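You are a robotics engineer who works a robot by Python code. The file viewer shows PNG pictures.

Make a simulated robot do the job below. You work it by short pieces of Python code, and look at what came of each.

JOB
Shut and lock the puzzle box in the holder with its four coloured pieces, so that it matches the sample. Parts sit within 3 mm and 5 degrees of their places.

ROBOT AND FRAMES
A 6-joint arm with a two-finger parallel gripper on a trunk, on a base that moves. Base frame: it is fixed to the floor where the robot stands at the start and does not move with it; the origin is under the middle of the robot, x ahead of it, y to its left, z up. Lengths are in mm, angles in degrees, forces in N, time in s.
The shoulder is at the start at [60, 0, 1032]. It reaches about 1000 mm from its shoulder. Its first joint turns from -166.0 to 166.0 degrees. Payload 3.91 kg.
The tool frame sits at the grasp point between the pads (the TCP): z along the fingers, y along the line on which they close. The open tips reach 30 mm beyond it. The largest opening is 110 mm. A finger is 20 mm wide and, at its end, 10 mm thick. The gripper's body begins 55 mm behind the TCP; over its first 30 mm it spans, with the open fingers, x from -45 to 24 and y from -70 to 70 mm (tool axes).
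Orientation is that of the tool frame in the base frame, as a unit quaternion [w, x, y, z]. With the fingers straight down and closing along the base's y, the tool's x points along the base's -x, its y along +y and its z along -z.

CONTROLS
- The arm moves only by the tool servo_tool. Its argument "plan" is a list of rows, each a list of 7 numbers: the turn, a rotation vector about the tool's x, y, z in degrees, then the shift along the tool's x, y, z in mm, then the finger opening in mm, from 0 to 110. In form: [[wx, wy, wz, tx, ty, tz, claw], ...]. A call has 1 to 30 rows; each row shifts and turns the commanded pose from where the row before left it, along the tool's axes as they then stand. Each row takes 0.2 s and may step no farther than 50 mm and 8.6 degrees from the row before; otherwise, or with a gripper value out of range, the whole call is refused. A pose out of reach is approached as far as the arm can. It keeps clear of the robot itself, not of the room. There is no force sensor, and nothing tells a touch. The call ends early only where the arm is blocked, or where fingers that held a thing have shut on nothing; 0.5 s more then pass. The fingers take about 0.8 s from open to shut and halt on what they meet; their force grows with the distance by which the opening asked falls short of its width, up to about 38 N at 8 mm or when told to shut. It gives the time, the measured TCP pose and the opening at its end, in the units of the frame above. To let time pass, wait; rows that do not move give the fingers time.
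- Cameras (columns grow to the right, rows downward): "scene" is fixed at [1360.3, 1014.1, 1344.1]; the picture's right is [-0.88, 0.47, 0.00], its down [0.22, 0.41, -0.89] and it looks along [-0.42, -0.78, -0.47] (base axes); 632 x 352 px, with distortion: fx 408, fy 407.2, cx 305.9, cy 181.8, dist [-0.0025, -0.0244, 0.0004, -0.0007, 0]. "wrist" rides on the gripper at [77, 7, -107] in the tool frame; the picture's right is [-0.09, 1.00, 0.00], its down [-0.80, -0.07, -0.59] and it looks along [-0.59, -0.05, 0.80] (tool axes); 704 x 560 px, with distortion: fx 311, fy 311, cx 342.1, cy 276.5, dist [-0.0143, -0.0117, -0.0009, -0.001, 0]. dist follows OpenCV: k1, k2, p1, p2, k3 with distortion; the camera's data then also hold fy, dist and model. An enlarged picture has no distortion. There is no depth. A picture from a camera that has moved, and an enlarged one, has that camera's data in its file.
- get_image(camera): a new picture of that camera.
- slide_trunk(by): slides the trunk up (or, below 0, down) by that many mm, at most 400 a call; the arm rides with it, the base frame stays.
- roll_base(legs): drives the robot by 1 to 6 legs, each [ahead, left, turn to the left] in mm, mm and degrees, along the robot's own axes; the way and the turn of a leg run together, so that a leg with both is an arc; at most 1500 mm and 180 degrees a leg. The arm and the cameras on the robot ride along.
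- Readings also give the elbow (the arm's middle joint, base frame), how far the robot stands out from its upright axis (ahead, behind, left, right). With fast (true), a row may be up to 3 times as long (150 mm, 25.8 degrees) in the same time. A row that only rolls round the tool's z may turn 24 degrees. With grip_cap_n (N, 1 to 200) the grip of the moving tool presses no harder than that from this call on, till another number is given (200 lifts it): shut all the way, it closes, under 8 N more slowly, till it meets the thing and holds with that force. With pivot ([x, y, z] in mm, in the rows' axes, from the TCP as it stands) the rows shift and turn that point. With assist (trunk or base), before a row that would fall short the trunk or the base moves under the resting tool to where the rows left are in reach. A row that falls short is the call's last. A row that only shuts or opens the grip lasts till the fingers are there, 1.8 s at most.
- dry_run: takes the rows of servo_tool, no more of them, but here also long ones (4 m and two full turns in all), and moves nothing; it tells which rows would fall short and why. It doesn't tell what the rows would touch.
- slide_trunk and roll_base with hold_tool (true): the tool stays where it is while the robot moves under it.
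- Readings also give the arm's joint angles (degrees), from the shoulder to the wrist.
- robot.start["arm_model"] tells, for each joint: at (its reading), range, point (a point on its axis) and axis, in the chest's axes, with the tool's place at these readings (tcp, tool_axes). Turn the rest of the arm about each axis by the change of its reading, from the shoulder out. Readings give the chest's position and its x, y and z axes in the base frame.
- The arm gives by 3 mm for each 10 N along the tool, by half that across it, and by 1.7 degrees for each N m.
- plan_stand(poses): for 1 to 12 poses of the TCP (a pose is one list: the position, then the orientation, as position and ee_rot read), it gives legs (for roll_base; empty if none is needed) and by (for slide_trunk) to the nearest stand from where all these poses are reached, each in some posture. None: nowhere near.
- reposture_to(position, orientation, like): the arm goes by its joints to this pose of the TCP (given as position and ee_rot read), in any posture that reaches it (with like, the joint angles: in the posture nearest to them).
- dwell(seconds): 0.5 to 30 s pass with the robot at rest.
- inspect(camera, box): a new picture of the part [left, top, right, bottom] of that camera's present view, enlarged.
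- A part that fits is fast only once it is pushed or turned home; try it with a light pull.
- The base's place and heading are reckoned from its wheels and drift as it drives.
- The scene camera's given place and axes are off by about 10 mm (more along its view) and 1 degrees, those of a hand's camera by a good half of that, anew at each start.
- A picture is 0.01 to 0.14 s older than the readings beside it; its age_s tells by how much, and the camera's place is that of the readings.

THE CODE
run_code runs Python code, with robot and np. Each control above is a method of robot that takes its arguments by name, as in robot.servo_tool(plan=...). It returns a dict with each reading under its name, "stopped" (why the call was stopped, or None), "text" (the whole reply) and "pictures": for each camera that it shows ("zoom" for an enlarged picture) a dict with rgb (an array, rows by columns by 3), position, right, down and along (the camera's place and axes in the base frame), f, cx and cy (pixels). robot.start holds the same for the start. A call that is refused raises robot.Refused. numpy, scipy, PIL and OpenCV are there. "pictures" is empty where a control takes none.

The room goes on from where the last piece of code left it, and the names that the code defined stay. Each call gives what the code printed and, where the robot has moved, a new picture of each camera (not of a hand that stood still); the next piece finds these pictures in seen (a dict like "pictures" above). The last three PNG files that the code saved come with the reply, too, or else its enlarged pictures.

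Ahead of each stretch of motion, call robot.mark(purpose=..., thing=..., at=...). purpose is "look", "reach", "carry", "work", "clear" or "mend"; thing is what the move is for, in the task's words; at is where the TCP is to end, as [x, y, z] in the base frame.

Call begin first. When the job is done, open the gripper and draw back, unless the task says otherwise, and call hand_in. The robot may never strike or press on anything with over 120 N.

Request:
begin()

```text
The code runs in /workdir/runs/start0.
clock: 0.0
position: [424.2, -46.2, 1146.9]
ee_rot: [0.0, 0.0, 1.0, 0.0]
finger_gap: 109.8
joint angles: [-3.0, 8.6, 0.0, 91.4, 0.0, 79.9, 3.0]
elbow: [75.9, 1.5, 1463.8]
trunk travel left (down, up): [-447.0, 93.0]
robot x, y, heading: [0.3, -0.5, 0.3]
stands out: [469.0, 280.0, 280.0, 280.0]
chest position: [0.6, 0.8, 1030.4]
chest axes: [[1.0, 0.0, -0.0004], [0.0, 1.0, 0.0], [0.0004, 0.0, 1.0]]
at 0 s; pictures: scene, wrist
```

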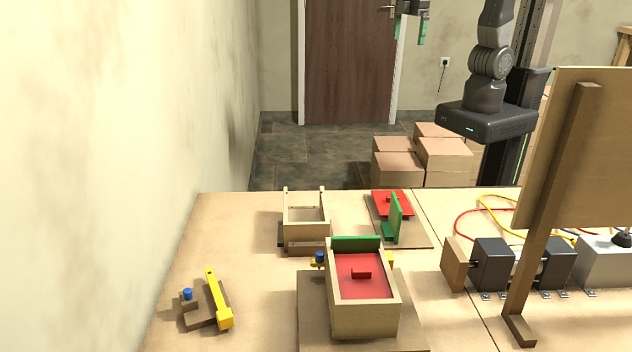

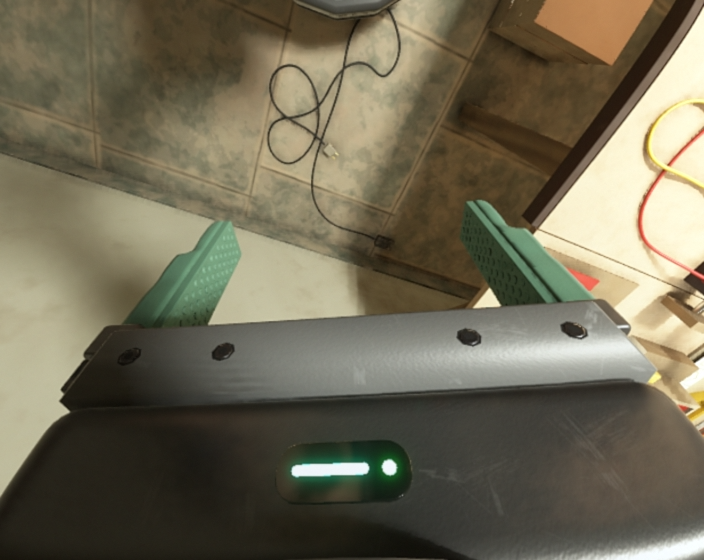

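```python
import numpy as np, cv2
from PIL import Image
print(robot.start.keys())
print(robot.start['text'])
print(robot.start['arm_model'])
def save(p,name): Image.fromarray(np.asarray(p['rgb']).astype(np.uint8)).save(name)
r=robot.inspect(camera='scene',box=[250,170,450,352]); print(r['text']); z1=r['pictures']['zoom']; save(z1,'a.png')
print({k:v for k,v in z1.items() if k!='rgb'}, z1['rgb'].shape)
r=robot.inspect(camera='scene',box=[160,250,260,345]); z2=r['pictures']['zoom']; save(z2,'b.png')
r=robot.inspect(camera='scene',box=[260,175,360,275]); z3=r['pictures']['zoom']; save(z3,'c.png')
```

```text
dict_keys(['stopped', 'text', 'clock', 'position', 'ee_rot', 'finger_gap', 'joint angles', 'elbow', 'trunk travel left (down, up)', 'robot x, y, heading', 'stands out', 'chest position', 'chest axes', 'pictures', 'arm_model'])
clock: 0.0
position: [424.2, -46.2, 1146.9]
ee_rot: [0.0, 0.0, 1.0, 0.0]
finger_gap: 109.8
joint angles: [-3.0, 8.6, 0.0, 91.4, 0.0, 79.9, 3.0]
elbow: [75.9, 1.5, 1463.8]
trunk travel left (down, up): [-447.0, 93.0]
robot x, y, heading: [0.3, -0.5, 0.3]
stands out: [469.0, 280.0, 280.0, 280.0]
chest position: [0.6, 0.8, 1030.4]
chest axes: [[1.0, 0.0, -0.0004], [0.0, 1.0, 0.0], [0.0004, 0.0, 1.0]]
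{'at': [-3.03, 8.63, 0.0, 91.43, 0.0, 79.94, 3.02], 'range': [[-164.0, 164.0], [-84.0, 118.0], [0.0, 0.0], [2.0, 152.0], [-164.0, 164.0], [-115.0, 115.0], [-172.0, 172.0]], 'point': [[59.7, 0.0, -179.9], [59.6, 0.0, 0.1], [78.9, 1.1, 127.7], [74.6, 0.8, 432.8], [179.1, 6.4, 363.4], [423.3, -45.9, 320.8], [423.3, -45.9, 250.8]], 'axis': [[0.0004, 0.0, -1.0], [-0.0528, 0.9986, 0.0], [0.0, 0.0, 0.0], [-0.0528, 0.9986, 0.0], [0.9833, 0.052, -0.1744], [-0.0528, 0.9986, -0.0001], [0.0003, 0.0, -1.0]], 'slides': [False, False, False, False, False, False, False], 'tcp': [423.4, -45.9, 115.8], 'tool_axes': [[-1.0, -0.0001, -0.0003], [-0.0001, 1.0, 0.0], [0.0003, 0.0, -1.0]]}
1.92 times; it has an f, cx and cy of its own
{'position': array([1360.3, 1014.1, 1344.1]), 'right': array([-0.8817,  0.4718,  0.    ]), 'down': array([ 0.2197,  0.4105, -0.885 ]), 'along': array([-0.4176, -0.7803, -0.4655]), 'f': 783.2, 'cx': 230.8, 'cy': 22.7, 'age_s': 0.122} (351, 632, 3)
at 0 s; pictures: a.png, b.png, c.png
```

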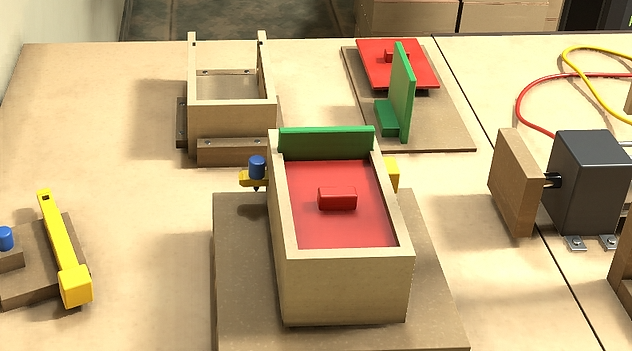

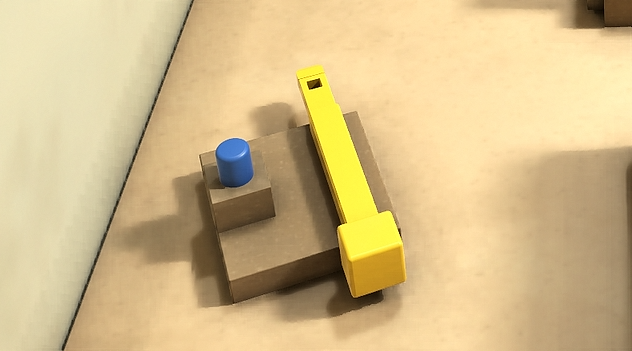

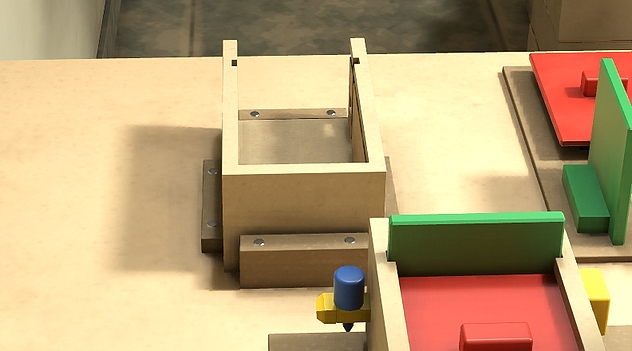

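```python
def zoom(cam,box,name,scale=2):
    r=robot.inspect(camera=cam,box=box); z=r['pictures']['zoom']
    im=Image.fromarray(np.asarray(z['rgb']).astype(np.uint8))
    if scale!=1: im=im.resize((im.width*scale,im.height*scale),Image.LANCZOS)
    im.save(name); print(name,r['text'][:60],z['f'],z['cx'],z['cy'],z['rgb'].shape)
    return z
z4=zoom('scene',[300,228,410,290],'a.png')
z5=zoom('scene',[350,182,450,252],'b.png')
z6=zoom('scene',[270,182,350,258],'c.png')
```

```text
a.png 5.65 times; it has an f, cx and cy of its own 2303.7 38.0 -261.6 (351, 632, 3)
b.png 5.00 times; it has an f, cx and cy of its own 2039.4 -155.0 -1.0 (351, 632, 3)
c.png 4.61 times; it has an f, cx and cy of its own 1880.4 296.9 -0.9 (351, 632, 3)
at 0 s; pictures: a.png, b.png, c.png
```

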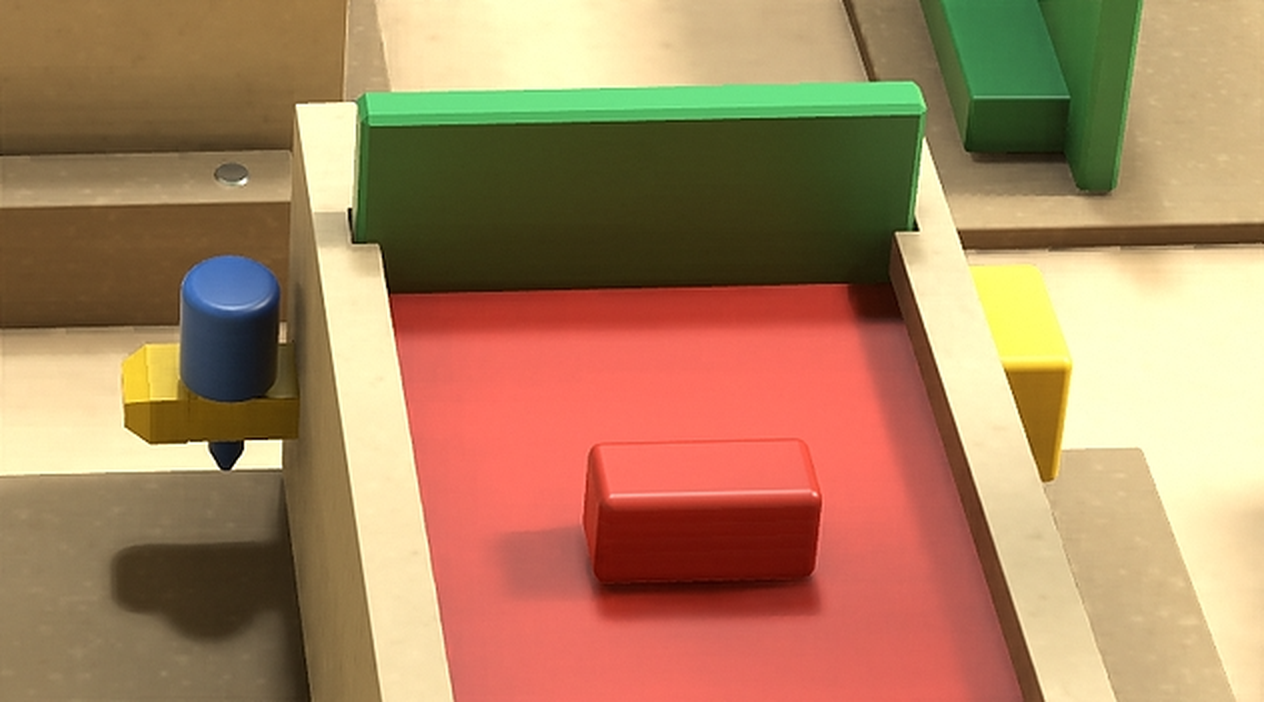

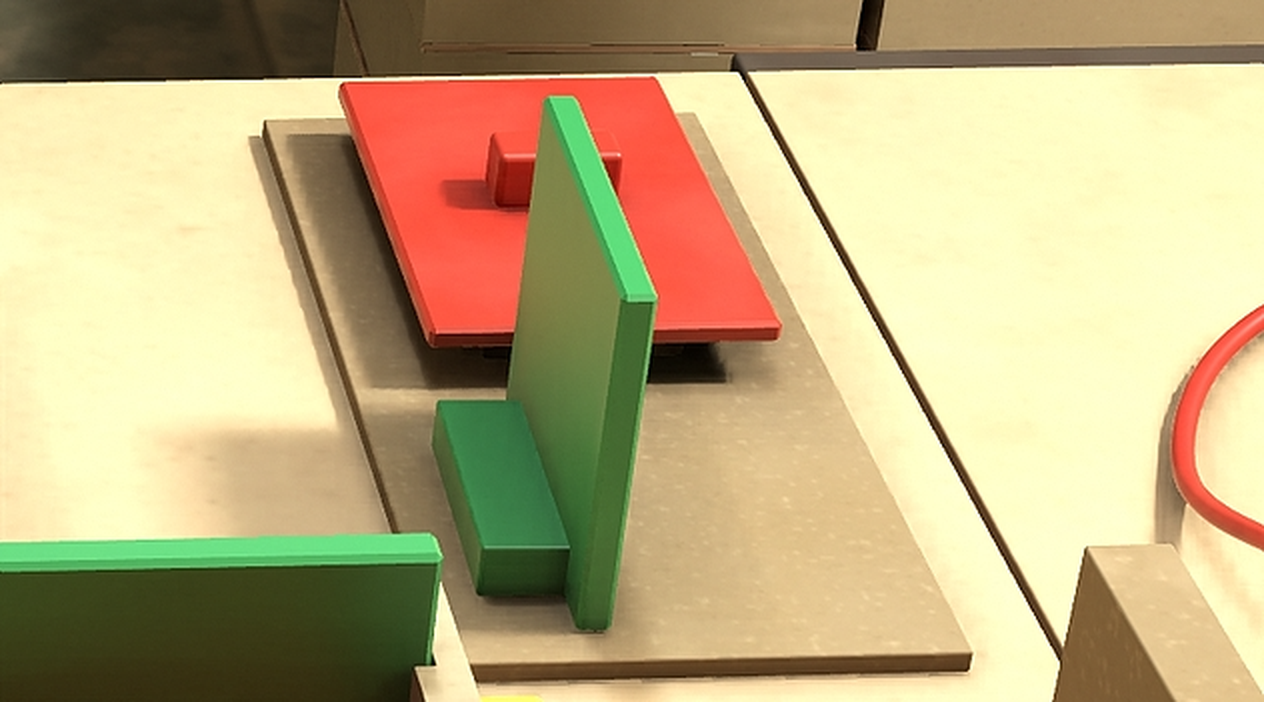

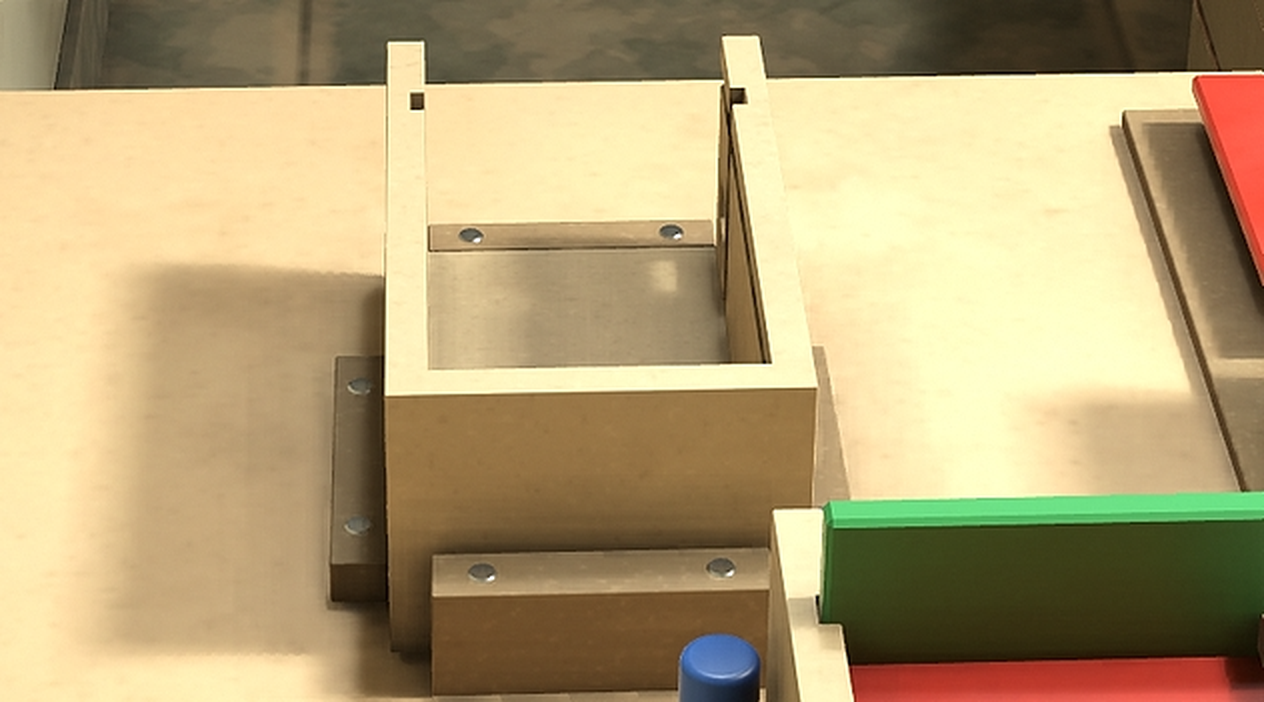

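```python
w1=zoom('wrist',[480,170,704,440],'a.png',2)
print({k:v for k,v in w1.items() if k!='rgb'})
s0=robot.get_image(camera='scene')['pictures']['scene']
Image.fromarray(s0['rgb']).resize((1896,1056),Image.LANCZOS).save('b.png')
print({k:v for k,v in s0.items() if k!='rgb'})
w0=robot.get_image(camera='wrist')['pictures']['wrist']
print({k:v for k,v in w0.items() if k!='rgb'})
```

```text
a.png 1.94 times; it has an f, cx and cy of its own 604.8 -163.2 218.9 (563, 704, 3)
{'position': array([ 346.5,  -38.8, 1255.2]), 'right': array([ 0.0887,  0.996 , -0.0013]), 'down': array([ 0.8017, -0.0706,  0.5935]), 'along': array([ 0.5911, -0.0538, -0.8049]), 'f': 604.8, 'cx': -163.2, 'cy': 218.9, 'age_s': 0.118}
{'position': array([1360.3, 1014.1, 1344.1]), 'right': array([-0.8817,  0.4718,  0.    ]), 'down': array([ 0.2197,  0.4105, -0.885 ]), 'along': array([-0.4176, -0.7803, -0.4655]), 'f': 408.0, 'cx': 305.9, 'cy': 181.8, 'fy': 407.2, 'dist': array([-0.0025, -0.0244,  0.0004, -0.0007,  0.    ]), 'model': 'radial', 'age_s': 0.122}
{'position': array([ 346.5,  -38.8, 1255.2]), 'right': array([ 0.0887,  0.996 , -0.0013]), 'down': array([ 0.8017, -0.0706,  0.5935]), 'along': array([ 0.5911, -0.0538, -0.8049]), 'f': 311.0, 'cx': 342.1, 'cy': 276.5, 'fy': 311.0, 'dist': array([-0.0143, -0.0117, -0.0009, -0.001 ,  0.    ]), 'model': 'radial', 'age_s': 0.118}
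at 0 s; pictures: a.png, b.png
```

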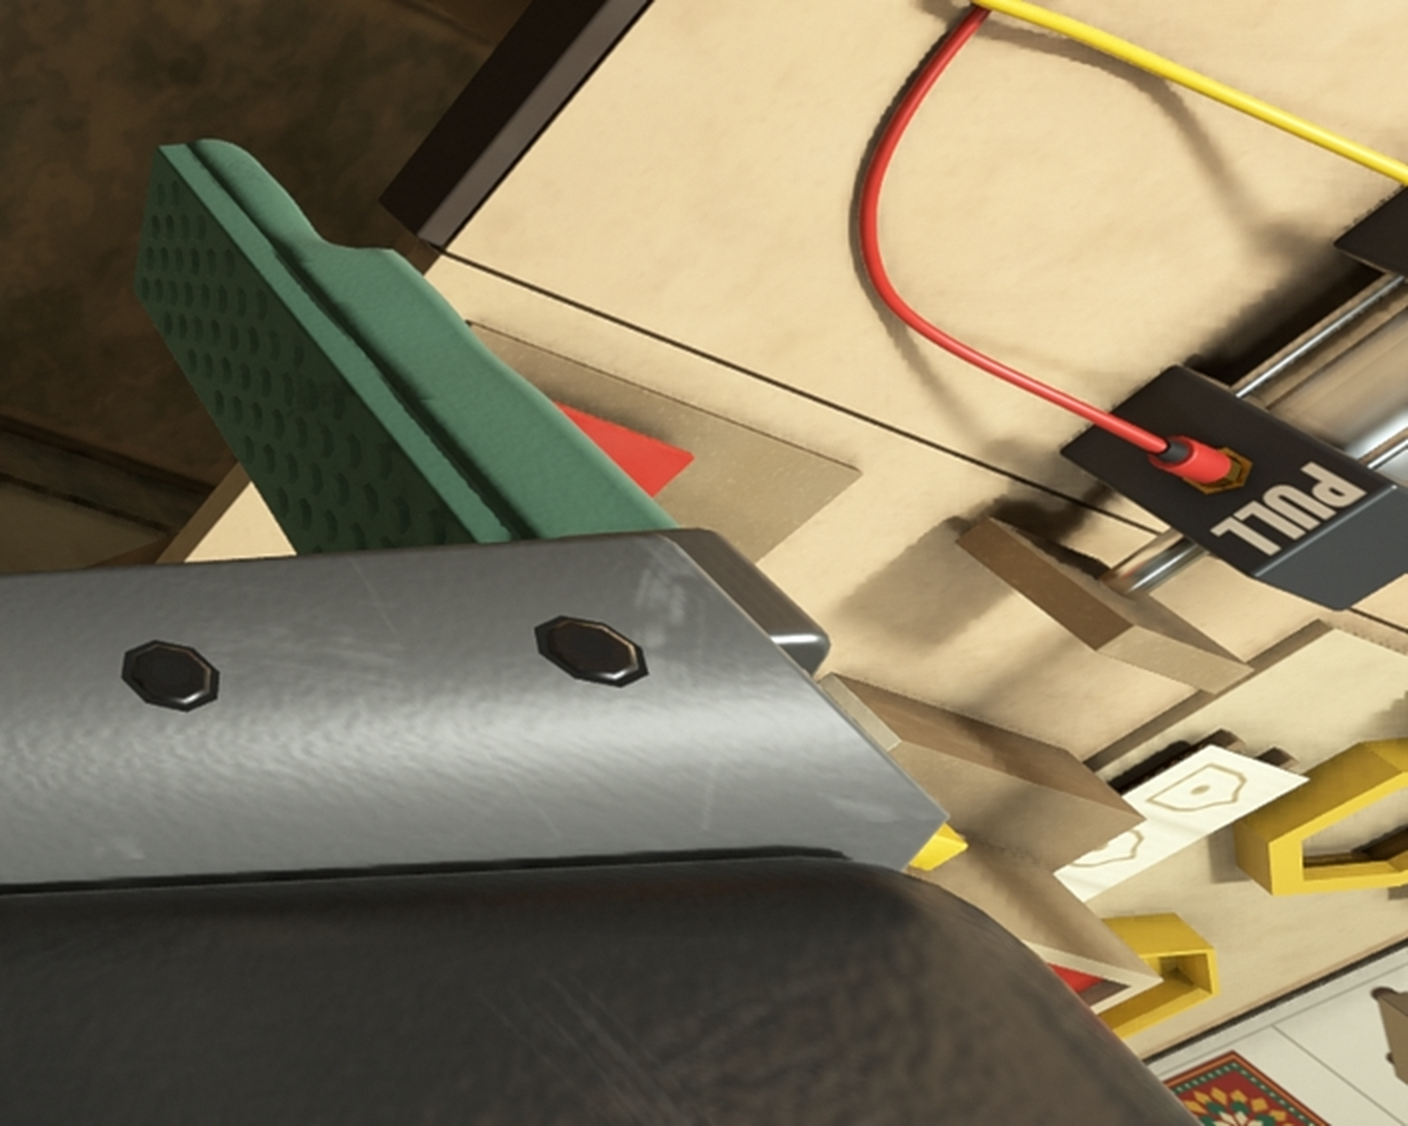

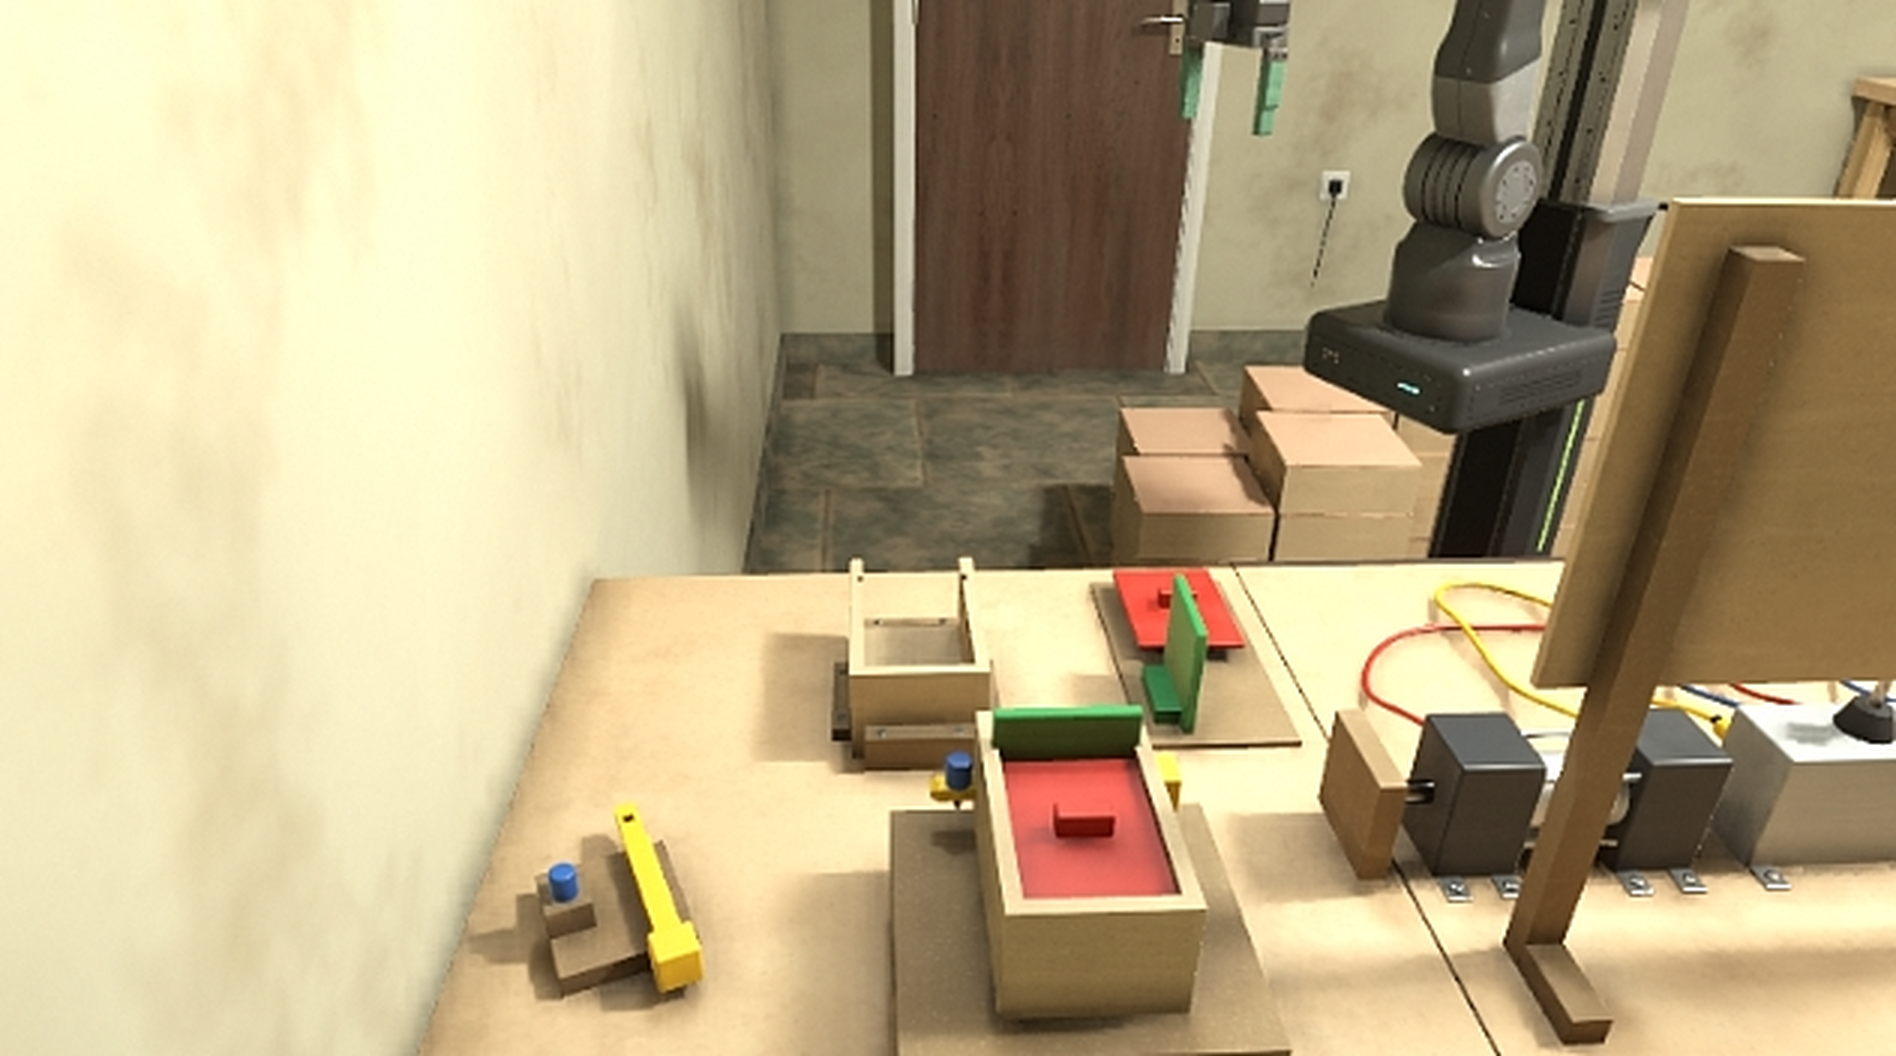

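```python
np.set_printoptions(precision=1,suppress=True,linewidth=160)
def ray(p,U,V,s=1):
    u=(U+0.5)/s-0.5; v=(V+0.5)/s-0.5
    f=p['f']; fy=p.get('fy',f)
    if 'dist' in p and p['dist'] is not None:
        K=np.array([[f,0,p['cx']],[0,fy,p['cy']],[0,0,1.]])
        x,y=cv2.undistortPoints(np.array([[[u,v]]],float),K,np.array(p['dist'],float))[0,0]
    else: x,y=(u-p['cx'])/f,(v-p['cy'])/fy
    d=np.array(p['right'])*x+np.array(p['down'])*y+np.array(p['along'])
    return np.array(p['position'],float),d/np.linalg.norm(d)
def tri(rays):
    A=np.zeros((3,3));b=np.zeros(3)
    for o,d in rays:
        M=np.eye(3)-np.outer(d,d);A+=M;b+=M@o
    X=np.linalg.solve(A,b)
    return X,[np.linalg.norm(np.cross(X-o,d)) for o,d in rays]
def onz(p,U,V,z,s=1):
    o,d=ray(p,U,V,s); return o+d*(z-o[2])/d[2]
for a,b in [((860,470),(971,653)),((470,321),(694,113)),((693,456),(779,323)),((441,249),(742,72))]:
    print(tri([ray(w1,*a,2),ray(z5,*b,2)]))
print('fingertips', [onz(s0,1190,118,1117,3),onz(s0,1263,134,1117,3)])
```

```text
(array([758.2, 499.8, 791.1]), [np.float64(2.298836268493436), np.float64(2.2988362684934205)])
(array([653.7, 284.1, 794.3]), [np.float64(2.752006003252206), np.float64(2.7520060032523475)])
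(array([725.9, 396.7, 810.6]), [np.float64(2.370552956520912), np.float64(2.3705529565209784)])
(array([619.2, 264.8, 788.9]), [np.float64(2.654273614617037), np.float64(2.6542736146169874)])
fingertips [array([ 345.3, -190.5, 1117. ]), array([ 347.4,  -61.1, 1117. ])]
at 0 s; pictures: none, as the robot has not moved
```

```python
T=789
def P(U,V,z): return onz(s0,U,V,z,3)
pts={'edgeL':P(596,579,T),'edgeSeam':P(1233,567,T),'edgeR':P(1560,561,T),'wall_far':P(425,1040,T),
'holder back L':P(866,767,T),'bar base':P(562,993,T),'bar tip':P(626,808,T+35),'bar head':P(678,955,T+45),'pin':P(563,872,T+65),
'sample plinth':P(891,812,T+60),'floor wall1':P(783,333,0),'floor wall2':P(746,570,0),'easel foot':P(1570,1042,T),'pusher':P(1360,878,T),'gate':P(1187,731,T+5)}
for k,v in pts.items(): print(k,v)
e=pts['edgeR']-pts['edgeL']; print(np.degrees(np.arctan2(e[1],e[0])))
for U,V in [(0,155),(380,262),(470,288),(385,241),(462,108),(490,38),(355,15),(275,75),(335,150)]: print((U,V),onz(w0,U,V,0))
Image.fromarray(w0['rgb']).resize((1408,1120),Image.LANCZOS).save('a.png')
```

```text
edgeL [1156.7   -0.2  789. ]
edgeSeam [620.2 260.6 789. ]
edgeR [335.7 399.2 789. ]
wall_far [1379.   471.9  789. ]
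holder back L [1058.5  369.2  789. ]
bar base [1303.9  474.2  789. ]
bar tip [1233.4  374.7  824. ]
bar head [1245.9  521.3  834. ]
pin [1288.5  449.5  854. ]
sample plinth [1097.  486.  849.]
floor wall1 [ -188.7 -2896.      0. ]
floor wall2 [  555.4 -1322.5     0. ]
easel foot [822.9 772.5 789. ]
pusher [828.5 622.4 789. ]
gate [829.9 449.8 794. ]
154.05991062023554
(0, 155) [  541.8 -1443.5     0. ]
(380, 262) [1197.4   68.1    0. ]
(470, 288) [1400.3  529.8    0. ]
(385, 241) [1082.5   93.2    0. ]
(462, 108) [555.2 375.2   0. ]
(490, 38) [353.8 441.3   0. ]
(355, 15) [261.2   8.2   0. ]
(275, 75) [ 397.8 -274.5    0. ]
(335, 150) [661.3 -95.9   0. ]
at 0 s; pictures: a.png
```

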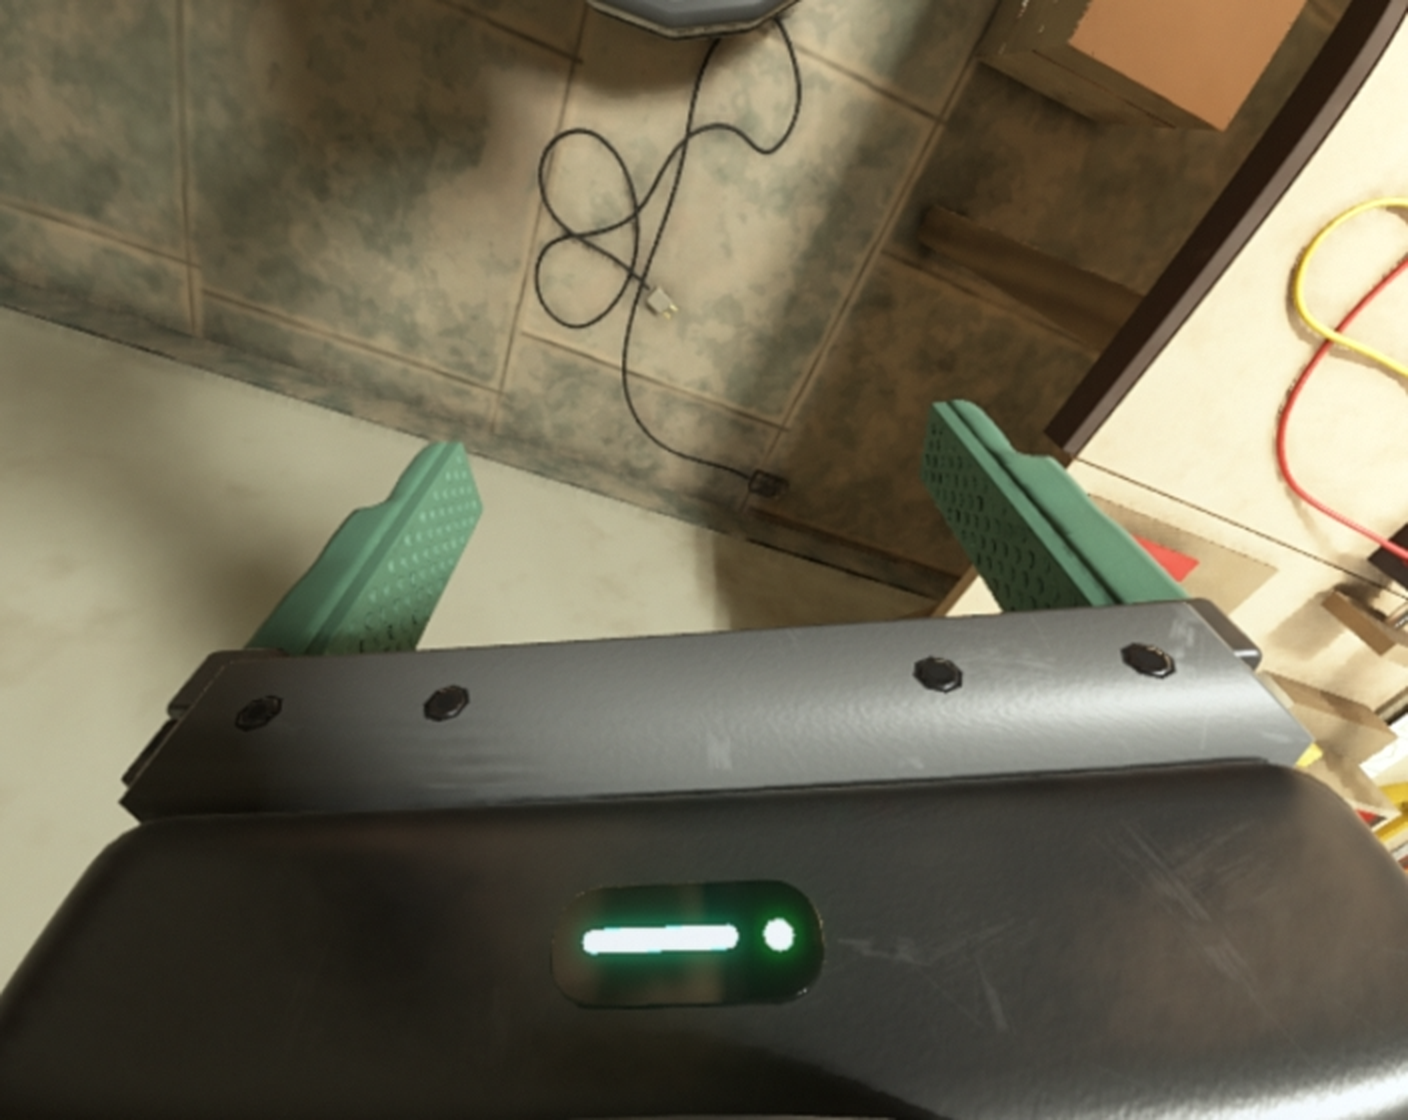

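```python
H0=np.radians(64.0)
A0=np.array([np.sin(H0),-np.cos(H0),0]);B0=np.array([np.cos(H0),np.sin(H0),0])
ab=lambda X: np.array([X@A0,X@B0,X[2]])
def vert(p,bot,top,z0,s):
    X=onz(p,*bot,z0,s); o,d=ray(p,*top,s); t=((X-o)[:2]@d[:2])/(d[:2]@d[:2]); return X,o+t*d
X,Y=vert(z6,(391,651),(385,396),T,2); print('box corner',ab(X),ab(Y)); zt=Y[2]
for n,uv in dict(backR=(385,396),backL=(817,388),frontR=(388,42),frontRi=(424,41),frontLi=(722,37),frontL=(757,36),slotR1=(410,93),slotR2=(410,110),slotL1=(745,88),slotL2=(747,103),inR=(428,369),inL=(772,364)).items(): print(n,ab(onz(z6,*uv,zt,2)))
X,Y=vert(z5,(608,630),(654,300),T+4,2); print('gate',ab(X),ab(Y)); zg=Y[2]
for uv in [(546,97),(574,96),(624,297),(656,297)]: print('gate top',ab(onz(z5,*uv,zg,2)))
for uv in [(340,83),(655,77),(779,323),(430,333)]: print('lid',ab(onz(z5,*uv,T+22,2)))
X,Y=vert(z2,(233,303),(229,279),T,1); print('rest',ab(X),ab(Y)); zr=Y[2]
for uv in [(298,69),(321,65),(314,83),(348,222),(377,215)]: print('bar',ab(onz(z2,*uv,zr+12,1)))
for uv in [(337,226),(391,211),(404,247),(350,261)]: print('head',ab(onz(z2,*uv,zr+20,1)))
X,Y=vert(z2,(274,216),(272,188),zr,1); print('pin block',ab(X),ab(Y)); zp=Y[2]
print('pin',ab(onz(z2,236,176,zp,1)))
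print([ab(pts[k]) for k in ['edgeL','wall_far','edgeSeam','pusher','easel foot']])
for h in [200,300,450,600]: print(h,ab(P(1141,513,h)))
z7=zoom('scene',[170,260,245,338],'a.png')
z8=zoom('scene',[290,225,435,352],'b.png')
```

```text
box corner [799.4 785.2 789. ] [799.  785.2 861.7]
backR [799.  785.2 861.7]
backL [699.6 785.7 861.7]
frontR [800.1 614.3 861.7]
frontRi [790.4 614.1 861.7]
frontLi [709.9 614.9 861.7]
frontL [700.4 614.6 861.7]
slotR1 [794.  642.8 861.7]
slotR2 [794.  651.9 861.7]
slotL1 [705.8 643.4 861.7]
slotL2 [705.9 651.4 861.7]
inR [789.1 774.4 861.7]
inL [709.2 775.3 861.7]
gate [544.5 772.5 793. ] [543.8 772.7 880.1]
gate top [547.  683.2 880.1]
gate top [540.4 682.9 880.1]
gate top [550.  771.3 880.1]
gate top [543.1 771.5 880.1]
lid [566.5 550.5 811. ]
lid [480.6 550.4 811. ]
lid [481.1 674.8 811. ]
lid [567.  676.1 811. ]
rest [ 962.7 1001.1  789. ] [ 962.4 1001.   804.5]
bar [953.4 867.3 816.5]
bar [941.6 864.5 816.5]
bar [942.9 879.1 816.5]
bar [909.8 979.5 816.5]
bar [896.7 975.5 816.5]
head [912.6 989.8 824.5]
head [888.7 981.3 824.5]
head [ 880.  1003.9  824.5]
head [ 903.3 1011.3  824.5]
pin block [949.3 962.2 804.5] [948.2 961.8 822.2]
pin [967.2 953.1 822.2]
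[array([1039.8,  506.9,  789. ]), array([1032.5, 1028.6,  789. ]), array([443.2, 506.1, 789. ]), array([471.8, 922.6, 789. ]), array([ 400.9, 1055. ,  789. ])]
200 [ 219.8 -800.5  200. ]
300 [ 268.6 -598.7  300. ]
450 [ 341.8 -296.1  450. ]
600 [415.    6.5 600. ]
a.png 4.48 times; it has an f, cx and cy of its own 1827.5 756.9 -350.8 (351, 632, 3)
b.png 2.75 times; it has an f, cx and cy of its own 1122.0 159.6 -119.1 (351, 632, 3)
at 0 s; pictures: a.png, b.png
```

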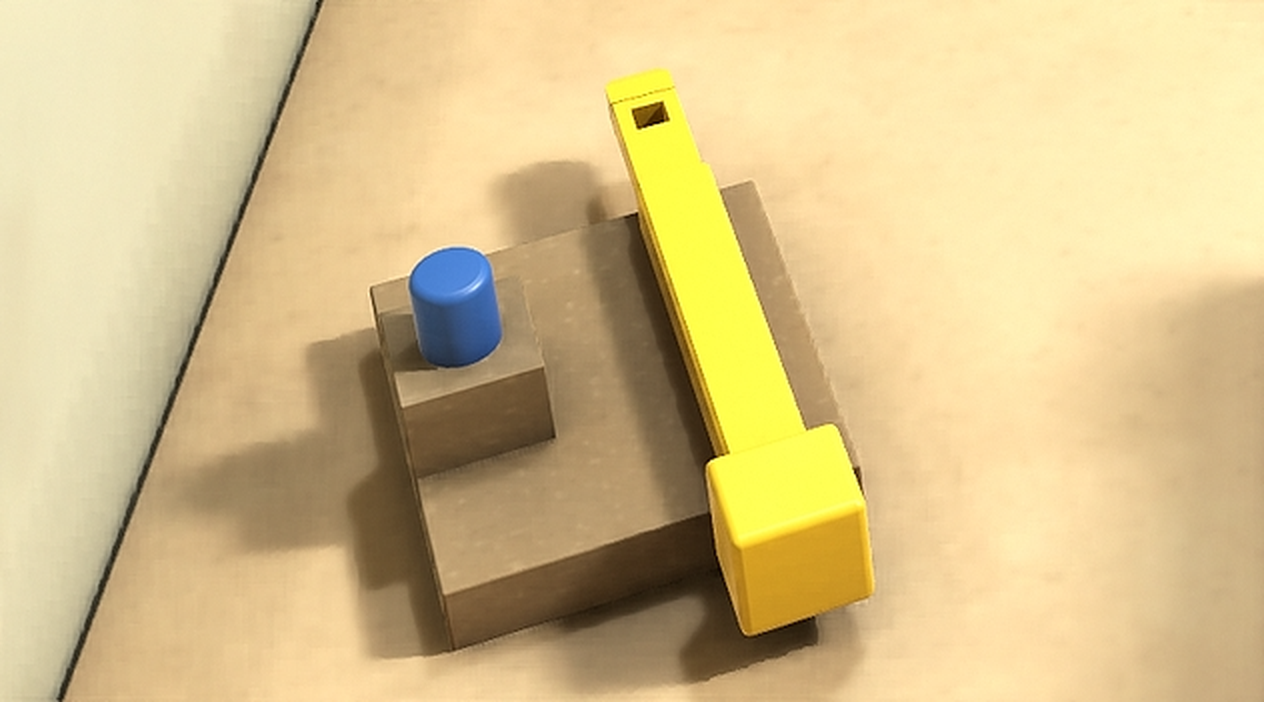

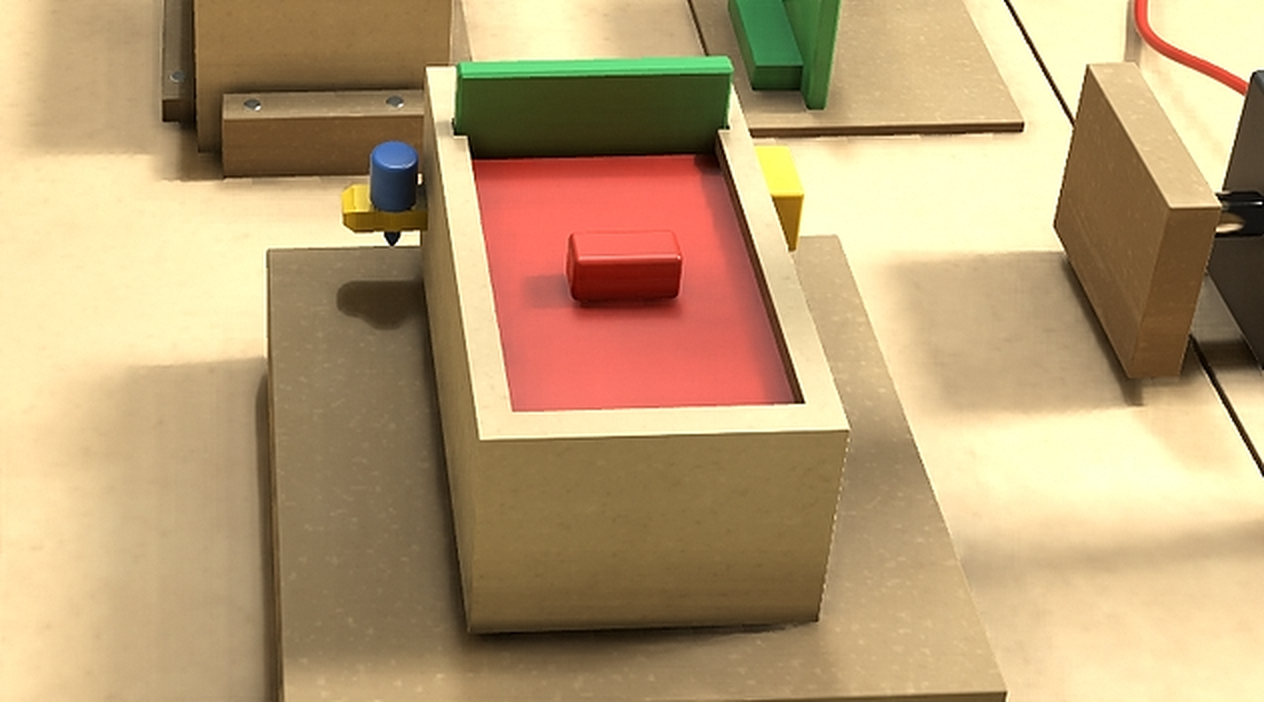

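```python
tgt=A0*690+B0*205
th=np.radians(63.7)
V=np.array([[np.sin(th),-(1-np.cos(th))],[1-np.cos(th),np.sin(th)]])/th
leg=np.linalg.solve(V,tgt[:2]); print(tgt,leg)
end=tgt+B0*424+A0*46+np.array([0,0,1147])
robot.mark(purpose='reach',thing='red lid',at=end.round().tolist())
r=robot.roll_base(legs=[[float(leg[0]),float(leg[1]),63.7]])
print(r['text'])
```

```text
[ 710.  -118.2    0. ] [ 569.6 -500.5]
clock: 7.2
position: [776.1, 56.1, 1146.8]
ee_rot: [0.0, -0.321, 0.947, 0.0]
finger_gap: 109.8
joint angles: [-3.0, 8.6, 0.0, 91.4, 0.0, 80.0, 3.0]
elbow: [470.0, -119.0, 1461.8]
trunk travel left (down, up): [-447.0, 93.0]
robot x, y, heading: [409.9, -167.1, 37.4]
stands out: [469.0, 280.0, 280.0, 280.0]
chest position: [412.2, -164.5, 1030.7]
chest axes: [[0.7934, 0.6086, -0.0004], [-0.6086, 0.7934, 0.0], [0.0003, 0.0002, 1.0]]
stopped in leg 1: the robot was blocked (the scanner: something stands in the base's way); the commanded pose is now the measured one
at 7 s; pictures: scene, wrist
```

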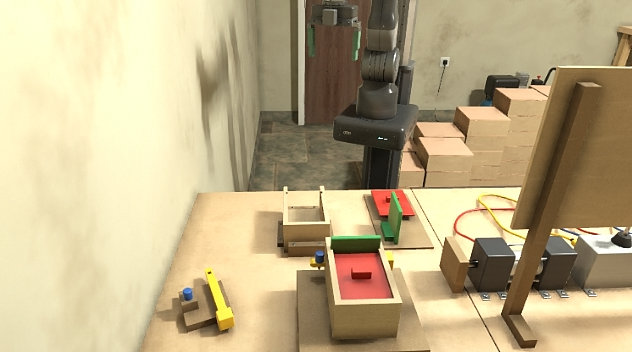

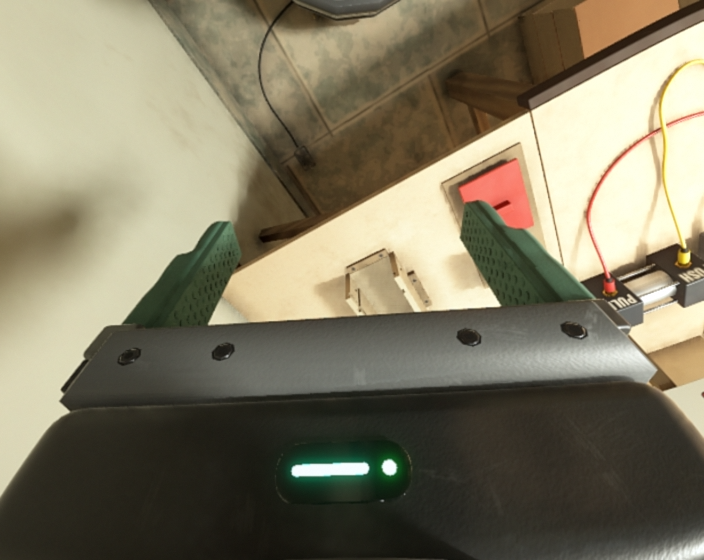

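```python
wB=seen['wrist']; sB=seen['scene']
rB=r
zz=zoom('wrist',[200,0,560,200],'a.png')
zz2=zoom('scene',[300,60,520,200],'b.png')
def proj(p,X):
    X=np.atleast_2d(np.asarray(X,float))-p['position']
    x=X@p['right'];y=X@p['down'];z=X@p['along']; x=x/z;y=y/z
    if p.get('dist') is not None:
        k1,k2,p1,p2,k3=p['dist']; r2=x*x+y*y; r2=np.minimum(r2,2.5); c=1+k1*r2+k2*r2**2
        x,y=x*c+2*p1*x*y+p2*(r2+2*x*x), y*c+p1*(r2+2*y*y)+2*p2*x*y
    uv=np.stack([p['f']*x+p['cx'],p.get('fy',p['f'])*y+p['cy']],-1); uv[z<=0]=-1e4
    return uv
def ortho(p,a0,a1,b0,b1,z,res,A=None,B=None,O=np.zeros(3)):
    A=A0 if A is None else A; B=B0 if B is None else B
    aa,bb=np.meshgrid(np.arange(a0,a1,res),np.arange(b1,b0,-res))
    X=O+aa[...,None]*A+bb[...,None]*B+np.array([0,0,z])
    uv=proj(p,X.reshape(-1,3)).reshape(*aa.shape,2).astype(np.float32)
    return cv2.remap(np.asarray(p['rgb']),uv[...,0],uv[...,1],cv2.INTER_CUBIC)
ims=[]
for p in (w0,wB):
    im=ortho(p,-100,1200,-600,800,0,2.)
    for c,col in [((0,0),(255,0,0)),((442,29),(0,255,0)),((690,205),(0,0,255))]:
        cv2.circle(im,(int((c[0]+100)/2),int((800-c[1])/2)),140,col,1)
    ims.append(im)
Image.fromarray(np.hstack(ims)).save('c.png')
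```

```text
a.png 1.88 times; it has an f, cx and cy of its own 586.2 274.1 625.5 (563, 704, 3)
b.png 2.49 times; it has an f, cx and cy of its own 1016.0 55.2 305.6 (351, 632, 3)
at 7 s; pictures: a.png, b.png, c.png
```

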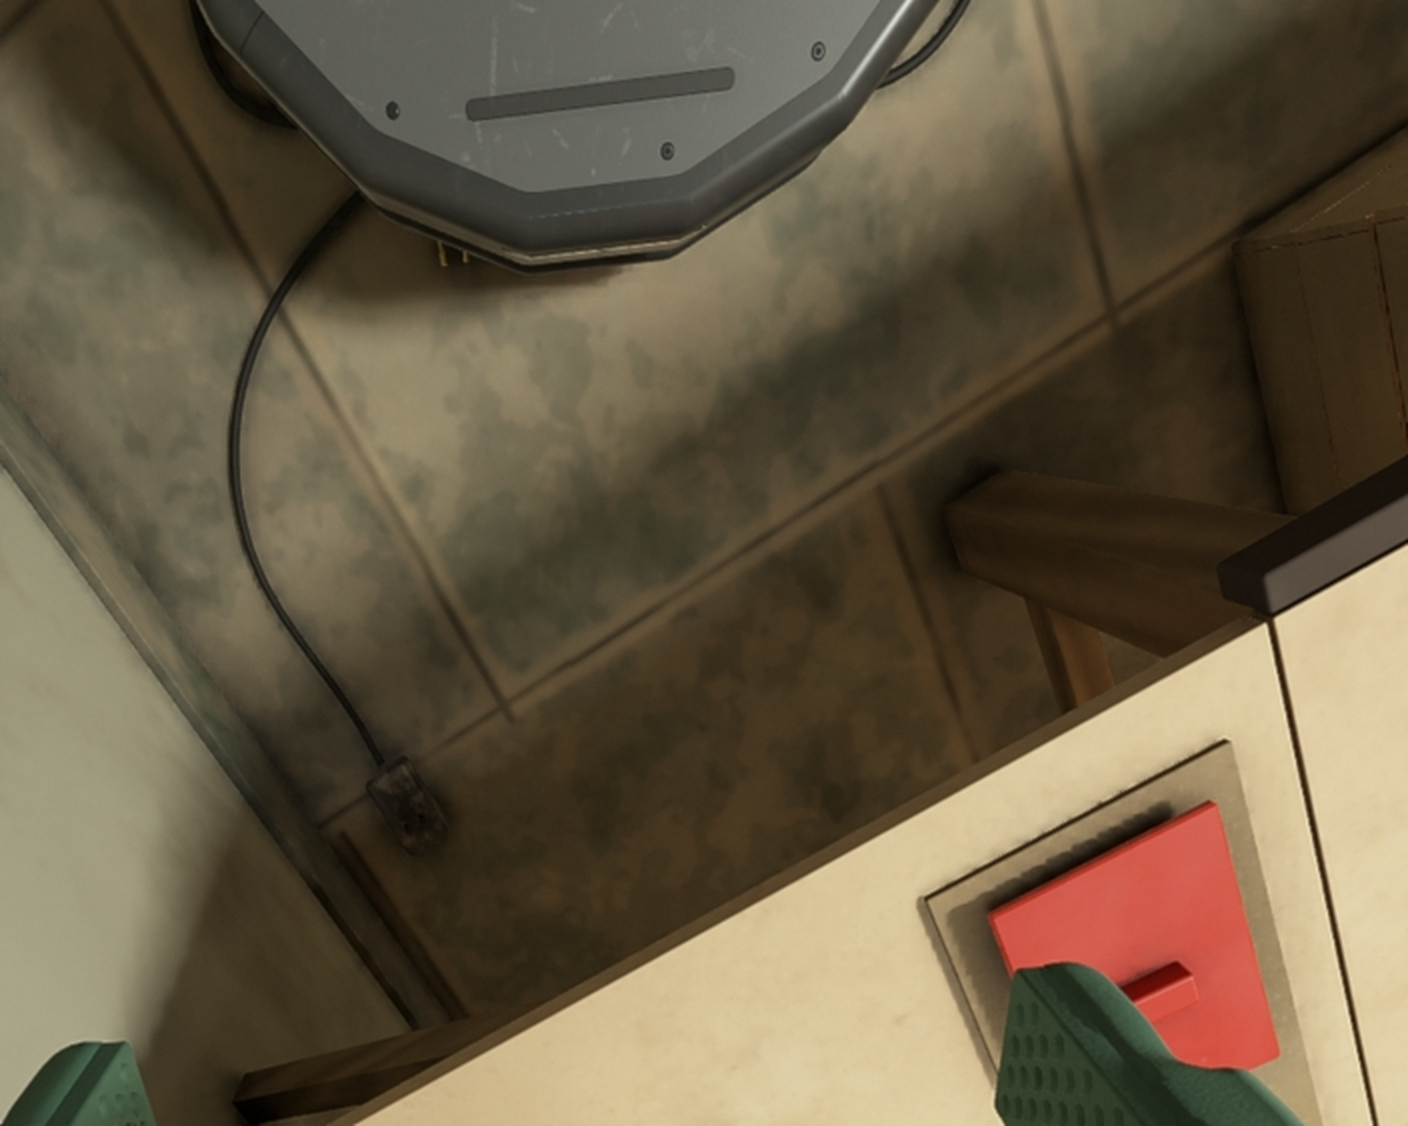

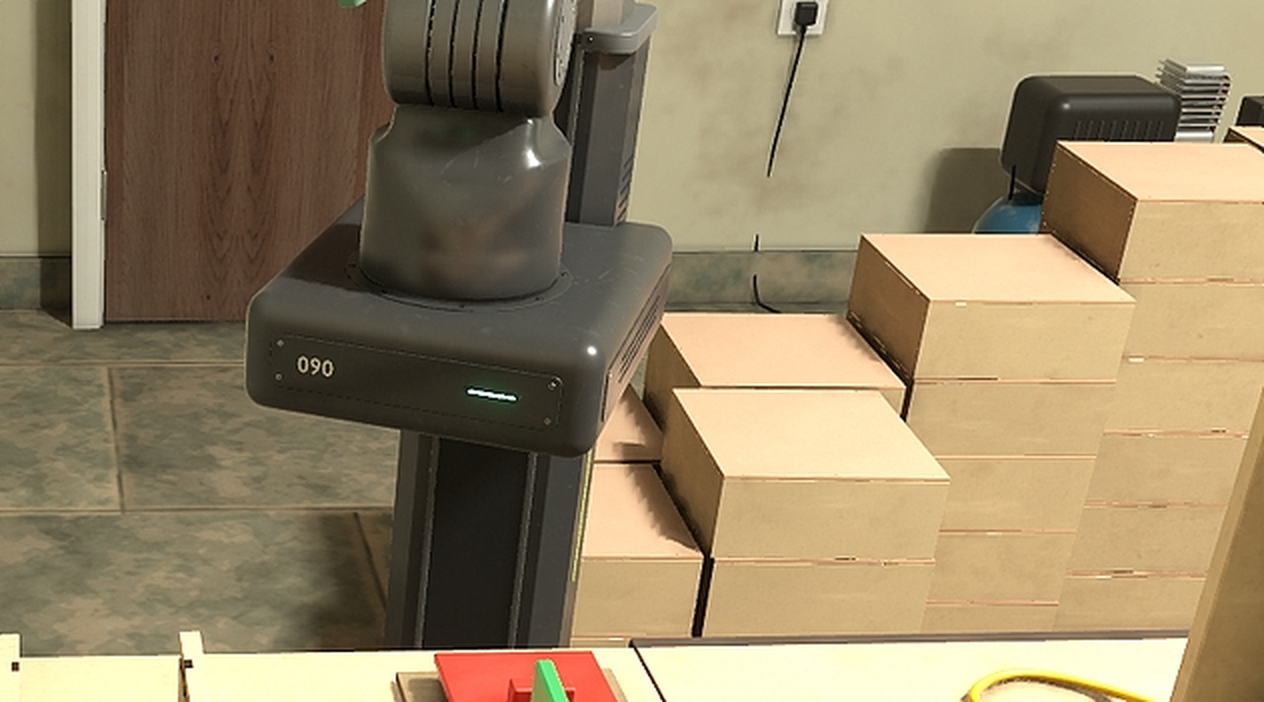

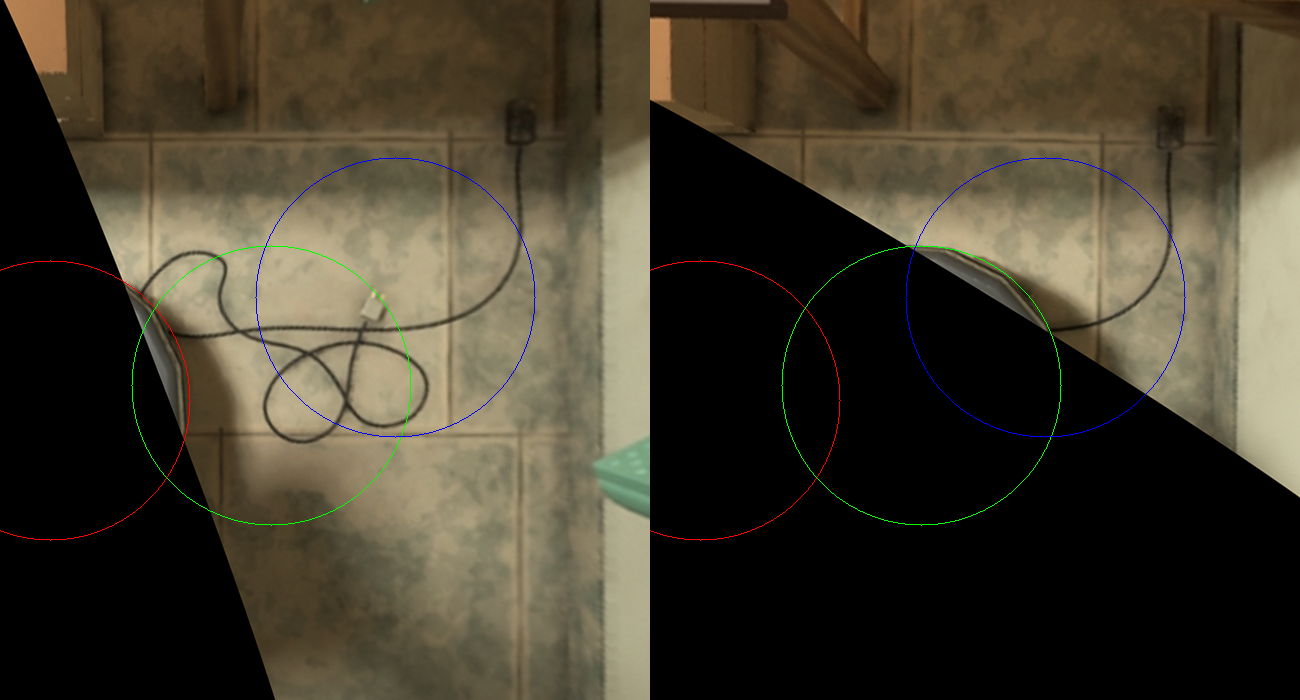

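```python
from scipy.spatial.transform import Rotation as Rot
def Rdown(yaw,A=None,B=None):
    A=A0 if A is None else A; B=B0 if B is None else B
    x=A*np.cos(np.radians(yaw))+B*np.sin(np.radians(yaw)); z=np.array([0,0,-1.]); return np.stack([x,np.cross(z,x),z],1)
def q_of(R): q=Rot.from_matrix(R).as_quat(); return [float(q[3]),float(q[0]),float(q[1]),float(q[2])]
def R_of(q): return Rot.from_quat([q[1],q[2],q[3],q[0]]).as_matrix()
W=lambda a,b,z: A0*a+B0*b+np.array([0,0,z])
keys=[(523,613,843,-180),(750,541,887,-180),(750,716,887,-180),(545,727,898,-90),(750,647,985,-180),(896,997,835,-69),(550,630,850,0),(688,630,850,0),(967,953,860,-180),(812,630,870,0)]
poses=[W(*k[:3]).tolist()+q_of(Rdown(k[3])) for k in keys]
r=robot.plan_stand(poses=poses); print(r)
r=robot.plan_stand(poses=poses[:5]); print(r)
print({k:v for k,v in rB.items() if k not in('pictures','text')})
zz=zoom('wrist',[270,0,420,120],'a.png')
zz2=zoom('scene',[280,0,440,90],'b.png')
wB1=zoom('wrist',[320,225,450,329],'c.png')
```

```text
{'stopped': None, 'text': 'legs: None\nby: None', 'legs': None, 'by': None, 'pictures': {}}
{'stopped': None, 'text': 'legs: [[150.0, 225.0, 0.0]]\nby: 0.0', 'legs': [[150.0, 225.0, 0.0]], 'by': 0.0, 'pictures': {}}
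{'stopped': "stopped in leg 1: the robot was blocked (the scanner: something stands in the base's way); the commanded pose is now the measured one", 'clock': 7.2, 'position': [776.1, 56.1, 1146.8], 'ee_rot': [0.0, -0.321, 0.947, 0.0], 'finger_gap': 109.8, 'joint angles': [-3.0, 8.6, 0.0, 91.4, 0.0, 80.0, 3.0], 'elbow': [470.0, -119.0, 1461.8], 'trunk travel left (down, up)': [-447.0, 93.0], 'robot x, y, heading': [409.9, -167.1, 37.4], 'stands out': [469.0, 280.0, 280.0, 280.0], 'chest position': [412.2, -164.5, 1030.7], 'chest axes': [[0.7934, 0.6086, -0.0004], [-0.6086, 0.7934, 0.0], [0.0003, 0.0002, 1.0]], 'stopped in leg 1': "the robot was blocked (the scanner: something stands in the base's way); the commanded pose is now the measured one"}
a.png 4.50 times; it has an f, cx and cy of its own 1399.0 337.2 1269.2 (563, 704, 3)
b.png 3.86 times; it has an f, cx and cy of its own 1576.6 105.6 706.7 (351, 632, 3)
c.png 5.40 times; it has an f, cx and cy of its own 1678.2 119.3 278.4 (563, 704, 3)
at 7 s; pictures: scene, wrist, a.png, b.png, c.png
```

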